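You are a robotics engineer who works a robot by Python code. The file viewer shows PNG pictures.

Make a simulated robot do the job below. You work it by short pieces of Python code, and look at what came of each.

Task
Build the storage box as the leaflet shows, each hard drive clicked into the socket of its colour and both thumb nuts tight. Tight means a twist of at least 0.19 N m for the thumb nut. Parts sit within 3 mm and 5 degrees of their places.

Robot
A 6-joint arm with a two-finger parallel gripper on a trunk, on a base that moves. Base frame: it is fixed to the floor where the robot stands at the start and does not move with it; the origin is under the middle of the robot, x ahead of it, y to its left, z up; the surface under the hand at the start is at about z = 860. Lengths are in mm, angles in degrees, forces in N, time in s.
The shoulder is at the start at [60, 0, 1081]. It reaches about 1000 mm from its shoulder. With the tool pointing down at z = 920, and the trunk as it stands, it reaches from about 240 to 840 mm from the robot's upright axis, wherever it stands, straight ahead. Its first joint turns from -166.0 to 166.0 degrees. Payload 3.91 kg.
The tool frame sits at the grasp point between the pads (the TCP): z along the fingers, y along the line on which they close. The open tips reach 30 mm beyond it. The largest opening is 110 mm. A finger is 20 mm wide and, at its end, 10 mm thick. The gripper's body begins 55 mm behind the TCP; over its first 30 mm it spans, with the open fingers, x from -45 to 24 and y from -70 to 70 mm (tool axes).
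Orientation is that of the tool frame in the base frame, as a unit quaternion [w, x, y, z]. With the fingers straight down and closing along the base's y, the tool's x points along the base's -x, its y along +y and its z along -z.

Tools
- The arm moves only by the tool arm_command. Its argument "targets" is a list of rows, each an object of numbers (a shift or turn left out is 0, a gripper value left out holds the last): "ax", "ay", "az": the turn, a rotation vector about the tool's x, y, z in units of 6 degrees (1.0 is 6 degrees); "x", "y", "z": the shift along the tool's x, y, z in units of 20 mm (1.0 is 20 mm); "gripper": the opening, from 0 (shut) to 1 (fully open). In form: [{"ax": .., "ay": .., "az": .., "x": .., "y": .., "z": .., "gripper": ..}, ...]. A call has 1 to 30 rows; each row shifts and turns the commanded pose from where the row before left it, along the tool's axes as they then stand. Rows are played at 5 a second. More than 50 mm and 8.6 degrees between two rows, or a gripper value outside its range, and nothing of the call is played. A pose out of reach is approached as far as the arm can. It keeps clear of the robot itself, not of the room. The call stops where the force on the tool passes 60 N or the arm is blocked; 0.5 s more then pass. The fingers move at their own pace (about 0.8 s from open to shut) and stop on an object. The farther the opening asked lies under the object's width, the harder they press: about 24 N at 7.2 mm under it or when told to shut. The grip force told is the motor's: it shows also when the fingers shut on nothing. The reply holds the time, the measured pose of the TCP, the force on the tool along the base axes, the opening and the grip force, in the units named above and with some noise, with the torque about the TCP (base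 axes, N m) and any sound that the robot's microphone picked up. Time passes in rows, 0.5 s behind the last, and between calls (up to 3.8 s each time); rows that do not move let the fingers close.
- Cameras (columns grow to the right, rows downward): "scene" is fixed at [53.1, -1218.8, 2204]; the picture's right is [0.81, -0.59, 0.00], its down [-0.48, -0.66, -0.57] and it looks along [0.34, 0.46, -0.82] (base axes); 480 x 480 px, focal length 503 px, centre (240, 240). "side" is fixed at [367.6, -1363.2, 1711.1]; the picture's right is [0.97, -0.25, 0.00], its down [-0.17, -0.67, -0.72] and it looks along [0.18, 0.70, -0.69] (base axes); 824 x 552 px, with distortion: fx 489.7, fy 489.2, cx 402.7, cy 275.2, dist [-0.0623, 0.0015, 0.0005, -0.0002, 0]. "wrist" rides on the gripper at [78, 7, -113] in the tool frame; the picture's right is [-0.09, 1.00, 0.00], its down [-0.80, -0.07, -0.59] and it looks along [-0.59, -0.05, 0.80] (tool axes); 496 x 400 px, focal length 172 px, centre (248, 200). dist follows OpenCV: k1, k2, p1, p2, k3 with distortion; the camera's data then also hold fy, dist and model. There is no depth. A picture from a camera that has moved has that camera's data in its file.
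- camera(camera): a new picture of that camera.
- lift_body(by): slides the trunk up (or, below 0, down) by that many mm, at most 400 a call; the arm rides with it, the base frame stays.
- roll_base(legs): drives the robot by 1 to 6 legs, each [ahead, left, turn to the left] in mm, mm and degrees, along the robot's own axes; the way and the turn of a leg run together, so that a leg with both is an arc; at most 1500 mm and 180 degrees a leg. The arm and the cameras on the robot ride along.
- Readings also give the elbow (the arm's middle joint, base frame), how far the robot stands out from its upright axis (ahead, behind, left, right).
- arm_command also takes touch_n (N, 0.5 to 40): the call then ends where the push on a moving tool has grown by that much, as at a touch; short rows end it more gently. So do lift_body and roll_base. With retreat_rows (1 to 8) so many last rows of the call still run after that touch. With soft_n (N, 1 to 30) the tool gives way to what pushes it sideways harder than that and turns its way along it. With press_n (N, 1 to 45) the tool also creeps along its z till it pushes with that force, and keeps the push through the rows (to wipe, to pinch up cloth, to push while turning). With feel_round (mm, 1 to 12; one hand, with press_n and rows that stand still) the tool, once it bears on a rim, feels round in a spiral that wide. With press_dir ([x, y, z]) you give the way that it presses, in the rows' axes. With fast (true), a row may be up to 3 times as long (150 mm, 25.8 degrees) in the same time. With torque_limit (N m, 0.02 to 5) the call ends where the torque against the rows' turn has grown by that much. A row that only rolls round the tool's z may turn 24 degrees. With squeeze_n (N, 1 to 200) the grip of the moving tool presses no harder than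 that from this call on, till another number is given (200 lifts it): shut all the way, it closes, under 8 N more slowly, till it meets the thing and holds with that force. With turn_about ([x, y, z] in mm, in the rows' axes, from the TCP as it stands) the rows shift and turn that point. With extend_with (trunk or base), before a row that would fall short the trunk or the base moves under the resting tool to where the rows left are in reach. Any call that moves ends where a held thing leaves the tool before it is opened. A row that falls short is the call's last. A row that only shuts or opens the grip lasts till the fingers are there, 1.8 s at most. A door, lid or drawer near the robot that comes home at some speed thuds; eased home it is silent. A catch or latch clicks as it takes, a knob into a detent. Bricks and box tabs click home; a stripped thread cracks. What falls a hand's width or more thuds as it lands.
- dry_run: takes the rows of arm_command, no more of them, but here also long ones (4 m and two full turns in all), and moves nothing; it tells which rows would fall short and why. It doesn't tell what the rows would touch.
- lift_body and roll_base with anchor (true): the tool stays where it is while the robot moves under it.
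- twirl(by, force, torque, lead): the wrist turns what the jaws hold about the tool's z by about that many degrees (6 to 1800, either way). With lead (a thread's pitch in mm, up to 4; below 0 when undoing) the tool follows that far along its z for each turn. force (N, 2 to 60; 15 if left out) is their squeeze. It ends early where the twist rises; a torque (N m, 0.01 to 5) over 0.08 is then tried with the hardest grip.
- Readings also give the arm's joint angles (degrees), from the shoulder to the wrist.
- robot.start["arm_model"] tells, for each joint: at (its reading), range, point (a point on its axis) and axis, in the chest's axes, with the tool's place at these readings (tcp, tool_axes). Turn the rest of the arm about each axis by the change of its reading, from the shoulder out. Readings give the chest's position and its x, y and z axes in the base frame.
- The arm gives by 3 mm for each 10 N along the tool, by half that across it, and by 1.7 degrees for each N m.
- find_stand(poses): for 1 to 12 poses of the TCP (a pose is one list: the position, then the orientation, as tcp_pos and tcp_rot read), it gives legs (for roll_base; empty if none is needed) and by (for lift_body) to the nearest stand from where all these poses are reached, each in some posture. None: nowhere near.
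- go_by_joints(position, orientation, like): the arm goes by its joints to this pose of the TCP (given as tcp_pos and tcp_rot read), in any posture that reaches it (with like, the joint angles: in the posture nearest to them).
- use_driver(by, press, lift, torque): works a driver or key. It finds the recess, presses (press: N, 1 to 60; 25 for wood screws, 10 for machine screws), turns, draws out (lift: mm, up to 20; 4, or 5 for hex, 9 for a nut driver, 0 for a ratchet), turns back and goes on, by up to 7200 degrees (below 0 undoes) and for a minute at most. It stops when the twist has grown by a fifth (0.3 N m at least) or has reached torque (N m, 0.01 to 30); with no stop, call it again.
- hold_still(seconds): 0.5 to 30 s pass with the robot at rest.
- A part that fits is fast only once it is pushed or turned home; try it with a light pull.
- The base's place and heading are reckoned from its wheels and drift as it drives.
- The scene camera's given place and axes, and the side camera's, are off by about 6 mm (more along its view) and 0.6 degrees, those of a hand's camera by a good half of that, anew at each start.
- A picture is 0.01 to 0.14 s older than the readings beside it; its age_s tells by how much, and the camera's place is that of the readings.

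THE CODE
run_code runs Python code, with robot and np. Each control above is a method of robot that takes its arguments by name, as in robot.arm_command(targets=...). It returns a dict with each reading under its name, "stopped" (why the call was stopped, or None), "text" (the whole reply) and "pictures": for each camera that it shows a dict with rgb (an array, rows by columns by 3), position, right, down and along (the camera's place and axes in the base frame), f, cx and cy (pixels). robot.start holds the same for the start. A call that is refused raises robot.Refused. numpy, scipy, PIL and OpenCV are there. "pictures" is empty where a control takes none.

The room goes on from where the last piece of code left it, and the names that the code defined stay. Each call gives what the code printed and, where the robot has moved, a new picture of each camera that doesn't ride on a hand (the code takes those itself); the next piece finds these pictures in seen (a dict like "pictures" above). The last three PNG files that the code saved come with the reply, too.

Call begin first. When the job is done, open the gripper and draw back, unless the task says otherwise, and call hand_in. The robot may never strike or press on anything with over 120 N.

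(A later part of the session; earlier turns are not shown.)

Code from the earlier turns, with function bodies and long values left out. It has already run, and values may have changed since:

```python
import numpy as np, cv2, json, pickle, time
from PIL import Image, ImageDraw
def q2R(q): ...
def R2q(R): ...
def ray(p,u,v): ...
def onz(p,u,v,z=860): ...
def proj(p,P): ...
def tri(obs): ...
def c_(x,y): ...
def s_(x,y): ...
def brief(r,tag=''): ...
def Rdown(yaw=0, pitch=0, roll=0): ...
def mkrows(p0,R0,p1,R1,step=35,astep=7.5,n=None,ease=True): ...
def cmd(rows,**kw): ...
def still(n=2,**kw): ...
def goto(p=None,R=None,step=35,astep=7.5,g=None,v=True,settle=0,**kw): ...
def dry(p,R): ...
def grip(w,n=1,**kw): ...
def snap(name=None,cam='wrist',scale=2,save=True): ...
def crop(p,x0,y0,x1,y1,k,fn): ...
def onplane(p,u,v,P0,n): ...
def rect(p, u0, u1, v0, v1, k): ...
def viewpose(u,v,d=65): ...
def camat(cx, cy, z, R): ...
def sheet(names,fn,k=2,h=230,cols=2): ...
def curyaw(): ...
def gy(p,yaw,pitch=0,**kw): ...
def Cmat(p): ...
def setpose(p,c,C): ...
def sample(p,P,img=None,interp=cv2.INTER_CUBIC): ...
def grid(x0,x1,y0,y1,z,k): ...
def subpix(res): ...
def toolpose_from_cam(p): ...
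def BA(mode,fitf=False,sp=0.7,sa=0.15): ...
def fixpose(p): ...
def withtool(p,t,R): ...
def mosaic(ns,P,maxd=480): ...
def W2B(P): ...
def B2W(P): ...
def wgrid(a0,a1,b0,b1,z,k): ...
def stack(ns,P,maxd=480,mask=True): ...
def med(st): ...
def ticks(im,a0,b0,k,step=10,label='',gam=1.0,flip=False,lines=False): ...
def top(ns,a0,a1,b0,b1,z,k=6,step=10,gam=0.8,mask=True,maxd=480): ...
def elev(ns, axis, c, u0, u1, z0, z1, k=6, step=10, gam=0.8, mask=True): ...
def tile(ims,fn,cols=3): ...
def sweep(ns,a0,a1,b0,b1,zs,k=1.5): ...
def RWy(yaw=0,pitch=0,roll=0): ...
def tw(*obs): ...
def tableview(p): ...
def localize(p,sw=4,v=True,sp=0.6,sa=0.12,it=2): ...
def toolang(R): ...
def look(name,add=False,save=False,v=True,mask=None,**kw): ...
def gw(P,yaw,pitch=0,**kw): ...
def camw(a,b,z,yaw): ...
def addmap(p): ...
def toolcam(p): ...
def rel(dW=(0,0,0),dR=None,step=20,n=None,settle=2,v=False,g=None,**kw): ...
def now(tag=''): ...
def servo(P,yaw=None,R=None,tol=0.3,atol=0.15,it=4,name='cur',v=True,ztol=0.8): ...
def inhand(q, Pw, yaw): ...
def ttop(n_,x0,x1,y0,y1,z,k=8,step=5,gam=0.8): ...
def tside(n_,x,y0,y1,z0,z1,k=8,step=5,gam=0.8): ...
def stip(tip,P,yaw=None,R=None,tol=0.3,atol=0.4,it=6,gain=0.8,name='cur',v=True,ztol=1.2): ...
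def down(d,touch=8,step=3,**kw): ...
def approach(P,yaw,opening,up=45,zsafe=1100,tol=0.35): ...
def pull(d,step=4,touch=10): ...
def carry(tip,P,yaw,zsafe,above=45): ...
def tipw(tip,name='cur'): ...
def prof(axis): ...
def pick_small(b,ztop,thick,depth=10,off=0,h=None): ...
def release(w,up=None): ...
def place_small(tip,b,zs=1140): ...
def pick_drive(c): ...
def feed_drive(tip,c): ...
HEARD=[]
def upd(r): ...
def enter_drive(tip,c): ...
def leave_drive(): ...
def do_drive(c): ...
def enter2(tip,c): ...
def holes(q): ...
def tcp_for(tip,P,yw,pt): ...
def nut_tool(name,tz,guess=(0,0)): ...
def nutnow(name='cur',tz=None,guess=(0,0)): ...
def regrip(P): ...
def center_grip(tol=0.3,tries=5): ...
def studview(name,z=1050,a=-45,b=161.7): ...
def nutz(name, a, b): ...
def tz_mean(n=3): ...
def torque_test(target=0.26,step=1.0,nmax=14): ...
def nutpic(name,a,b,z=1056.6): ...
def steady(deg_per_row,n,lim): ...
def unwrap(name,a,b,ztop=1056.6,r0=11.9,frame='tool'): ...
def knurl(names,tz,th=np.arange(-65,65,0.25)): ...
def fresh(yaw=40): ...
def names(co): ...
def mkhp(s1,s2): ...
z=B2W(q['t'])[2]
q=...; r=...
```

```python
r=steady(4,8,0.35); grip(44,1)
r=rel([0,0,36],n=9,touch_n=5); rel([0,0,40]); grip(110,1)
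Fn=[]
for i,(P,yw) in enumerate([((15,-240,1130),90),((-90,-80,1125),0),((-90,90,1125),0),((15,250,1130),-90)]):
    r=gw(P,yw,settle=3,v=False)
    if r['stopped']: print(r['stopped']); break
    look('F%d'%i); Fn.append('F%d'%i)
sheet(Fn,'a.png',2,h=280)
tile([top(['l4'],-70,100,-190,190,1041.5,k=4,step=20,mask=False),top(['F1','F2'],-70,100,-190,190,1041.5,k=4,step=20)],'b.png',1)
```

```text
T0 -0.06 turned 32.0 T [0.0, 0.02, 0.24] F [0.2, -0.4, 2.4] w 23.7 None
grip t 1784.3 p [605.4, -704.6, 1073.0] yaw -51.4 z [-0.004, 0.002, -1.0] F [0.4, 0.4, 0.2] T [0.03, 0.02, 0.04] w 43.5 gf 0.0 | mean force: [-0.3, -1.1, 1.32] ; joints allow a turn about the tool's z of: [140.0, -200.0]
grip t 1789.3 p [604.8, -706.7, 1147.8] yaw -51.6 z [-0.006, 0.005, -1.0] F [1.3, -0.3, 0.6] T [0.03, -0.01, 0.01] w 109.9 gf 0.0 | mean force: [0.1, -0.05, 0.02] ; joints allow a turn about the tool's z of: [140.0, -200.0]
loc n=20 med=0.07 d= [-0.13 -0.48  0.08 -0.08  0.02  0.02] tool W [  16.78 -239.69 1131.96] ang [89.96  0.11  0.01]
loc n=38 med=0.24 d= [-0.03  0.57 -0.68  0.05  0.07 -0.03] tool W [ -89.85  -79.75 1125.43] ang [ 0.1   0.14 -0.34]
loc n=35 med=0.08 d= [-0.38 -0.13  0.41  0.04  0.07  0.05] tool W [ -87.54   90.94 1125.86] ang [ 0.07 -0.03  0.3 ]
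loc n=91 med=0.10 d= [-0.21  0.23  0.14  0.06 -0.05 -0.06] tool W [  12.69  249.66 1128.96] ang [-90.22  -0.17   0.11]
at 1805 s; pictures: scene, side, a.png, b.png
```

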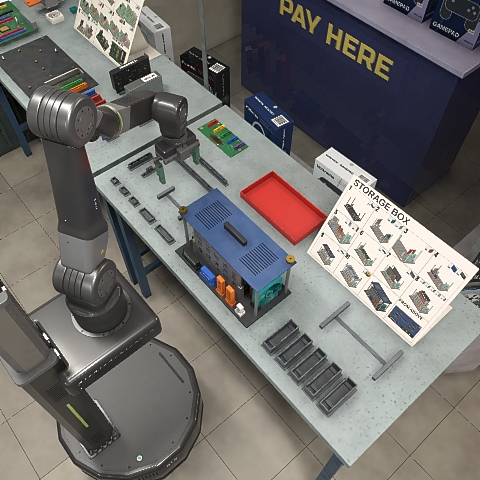

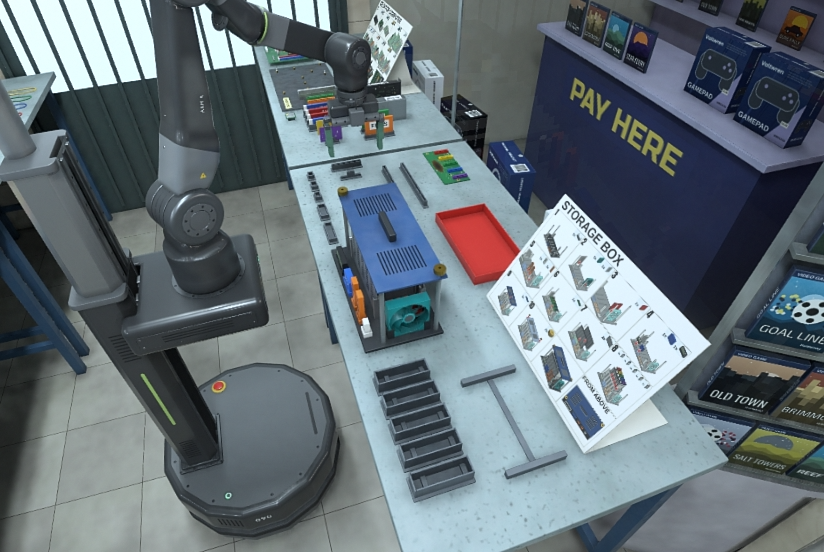

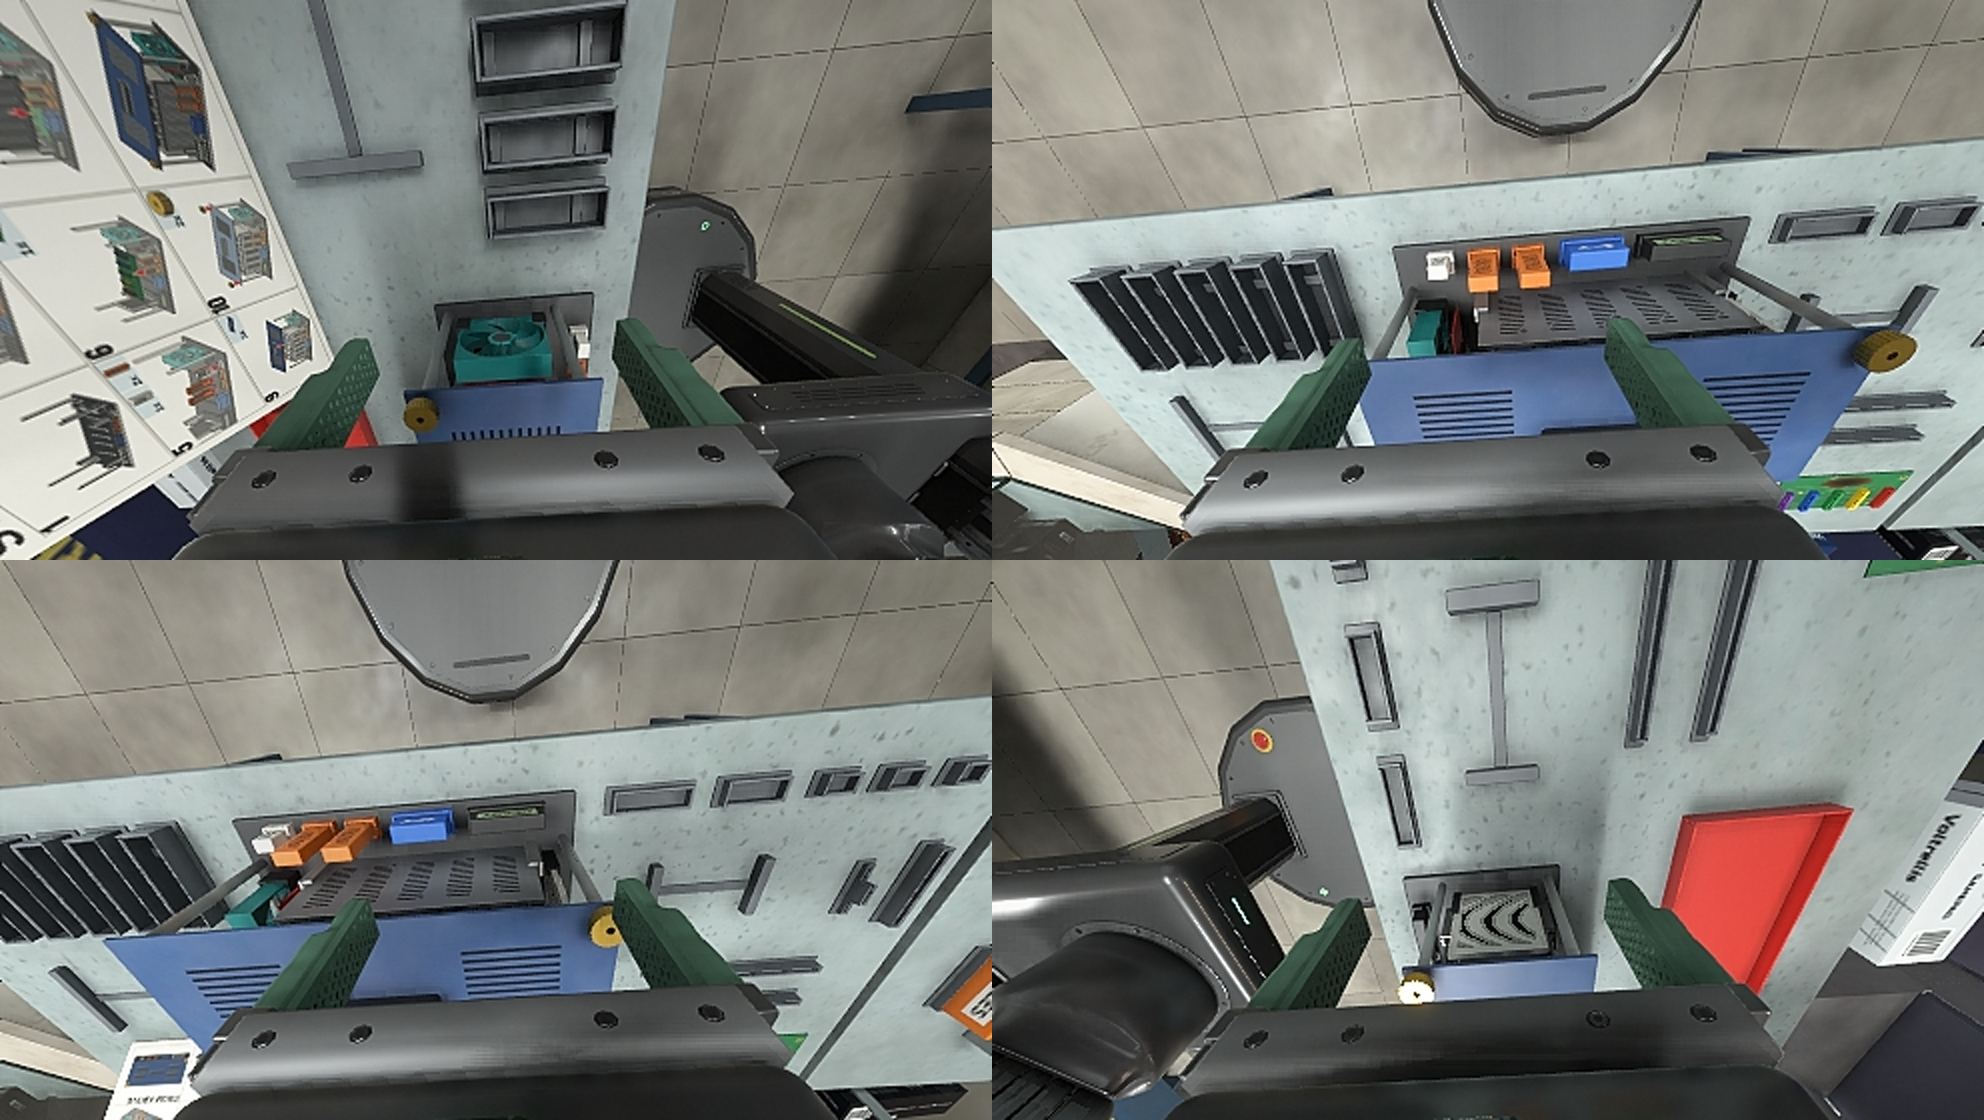

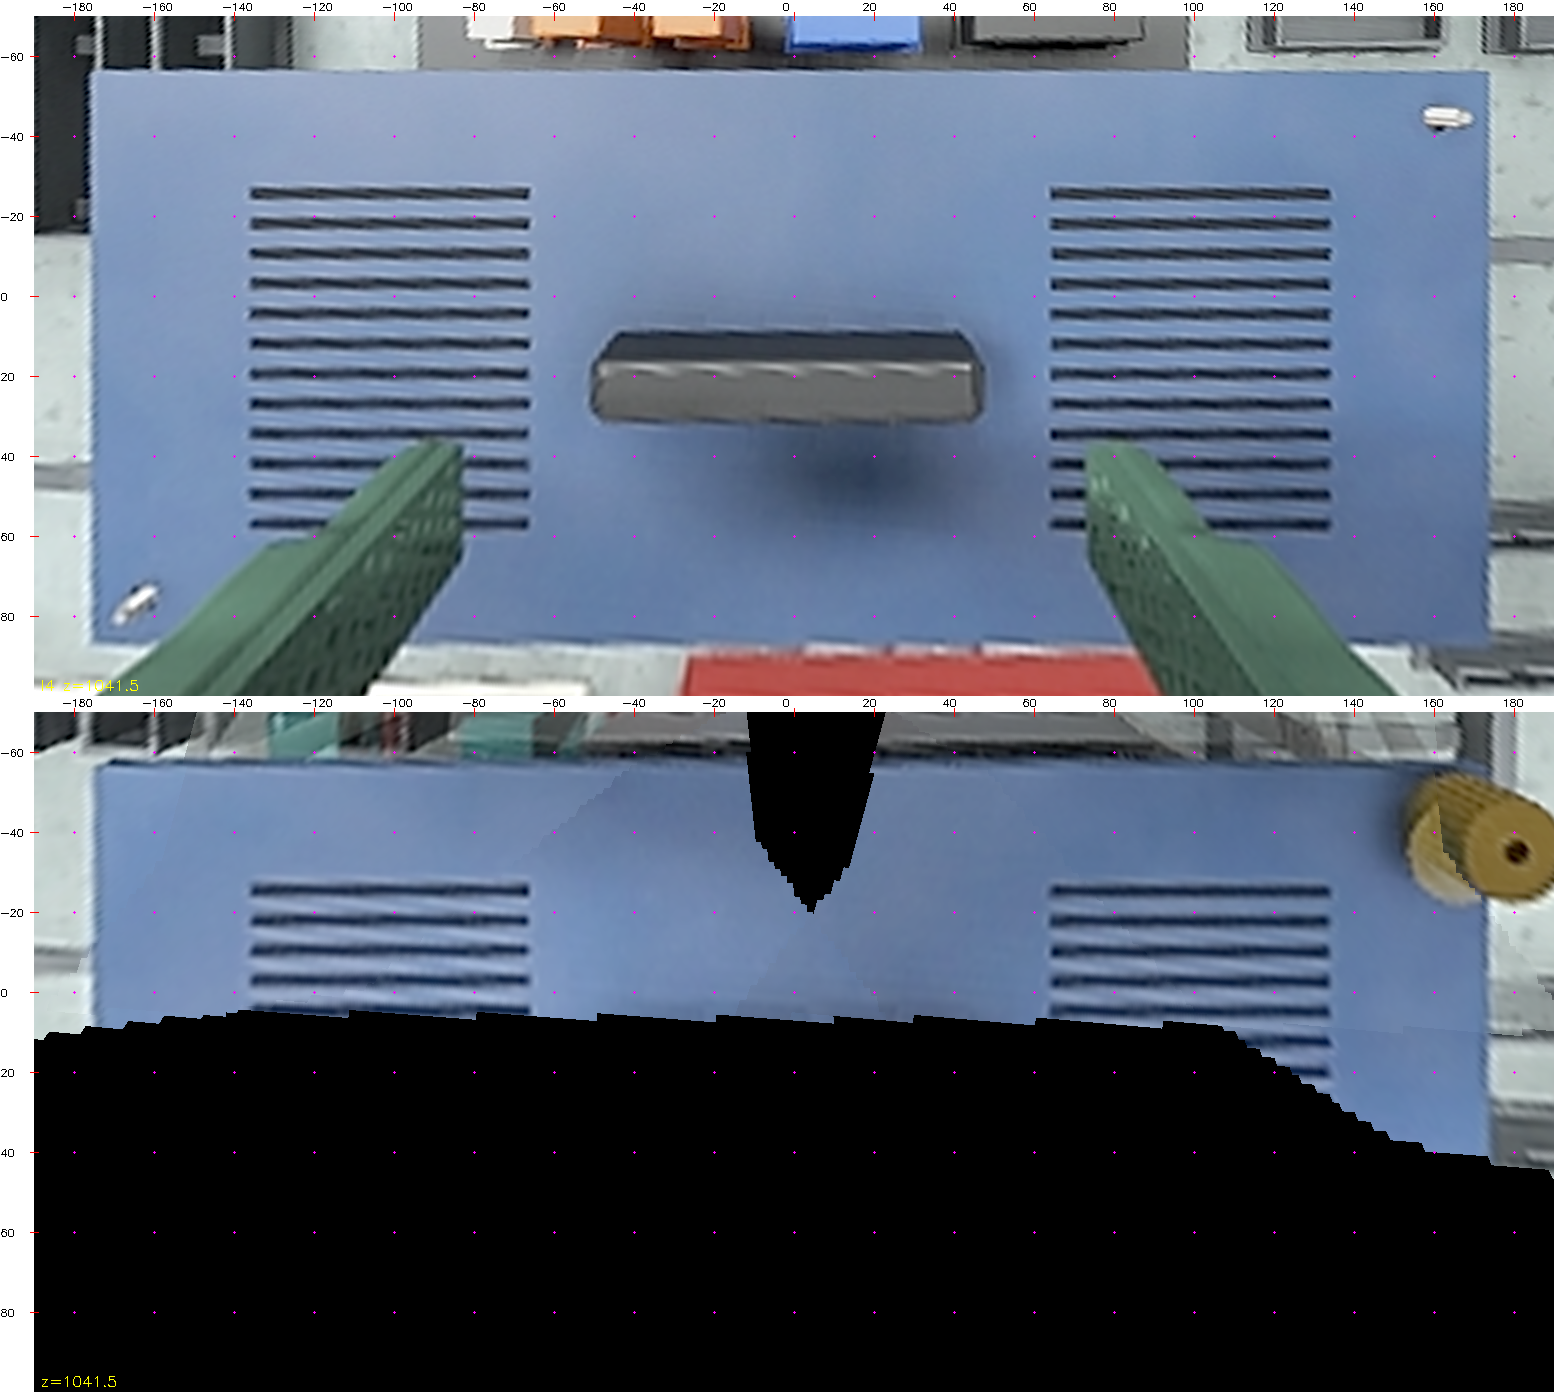

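```python
r=gw((-100,300,1230),0,settle=3)
s0=robot.start['pictures']['side']['rgb']; s1=robot.camera(camera='side')['pictures']['side']['rgb']
Image.fromarray(np.vstack([cv2.resize(s[130:552,250:760],None,fx=2,fy=2) for s in (s0,s1)])).save('a.png')
```

```text
t 1808.6 p [398.7, -254.8, 1230.7] yaw 3.8 z [0.002, -0.002, -1.0] F [-0.1, -0.3, -0.4] T [0.0, 0.01, 0.02] w 109.9 gf 0.0 | mean force: [0.18, 0.19, 0.05] ; joints allow a turn about the tool's z of: [120.0, -210.0]
at 1809 s; pictures: scene, side, a.png
```

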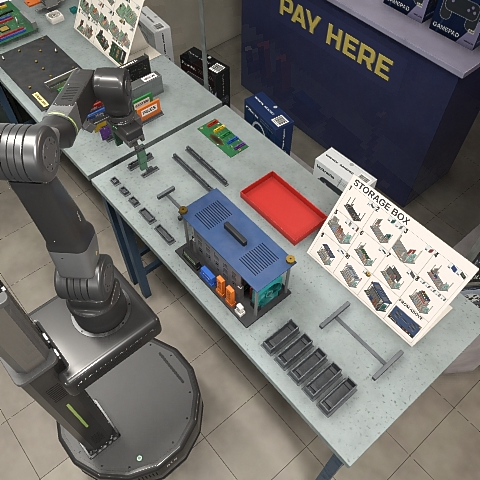

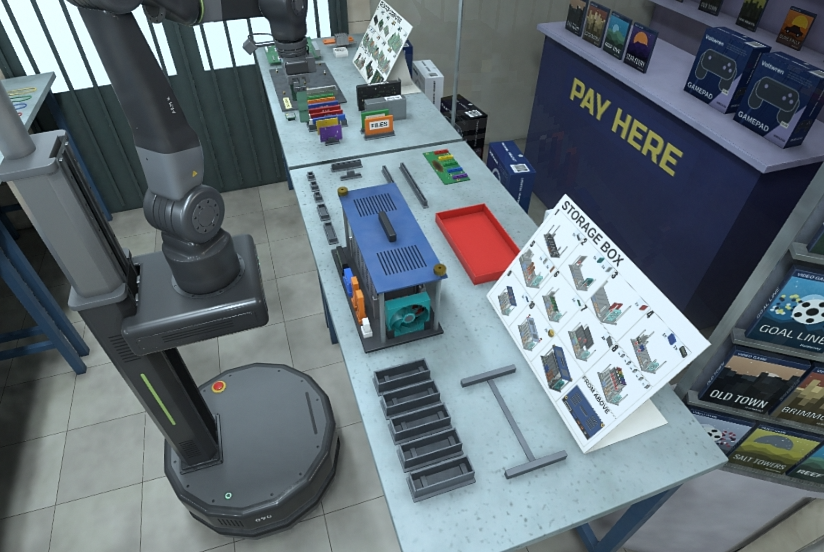

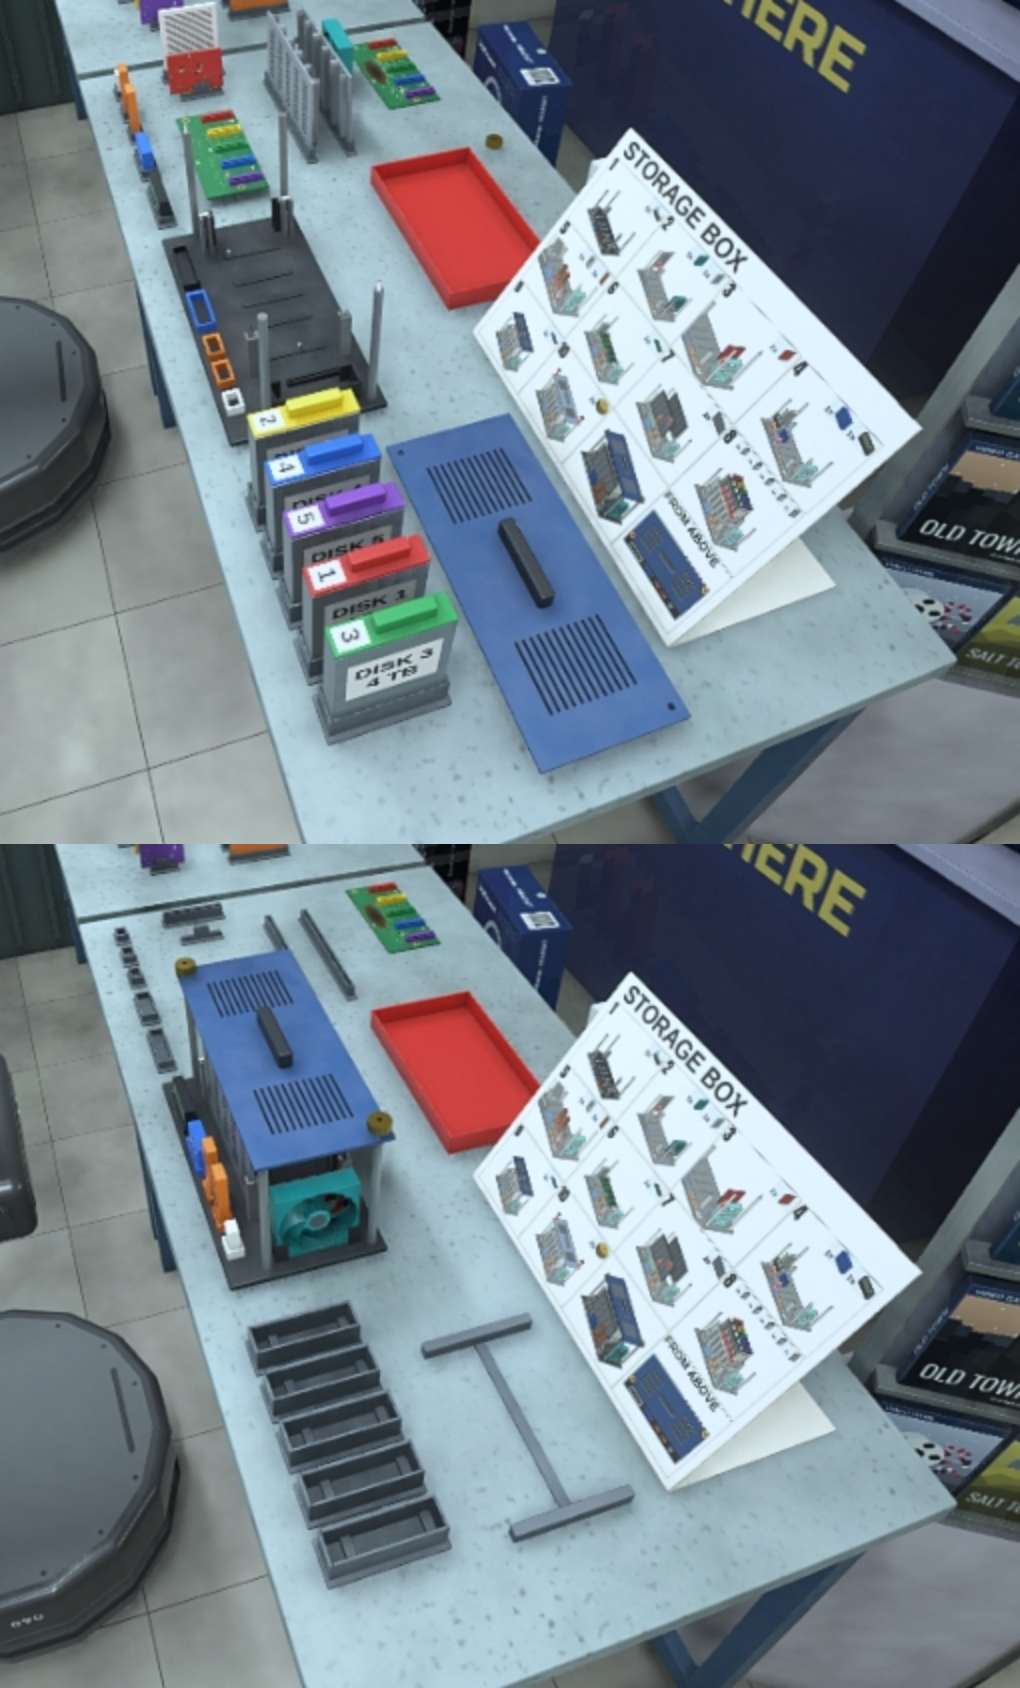

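Request:
hand_in()

```text
Handed in.
```

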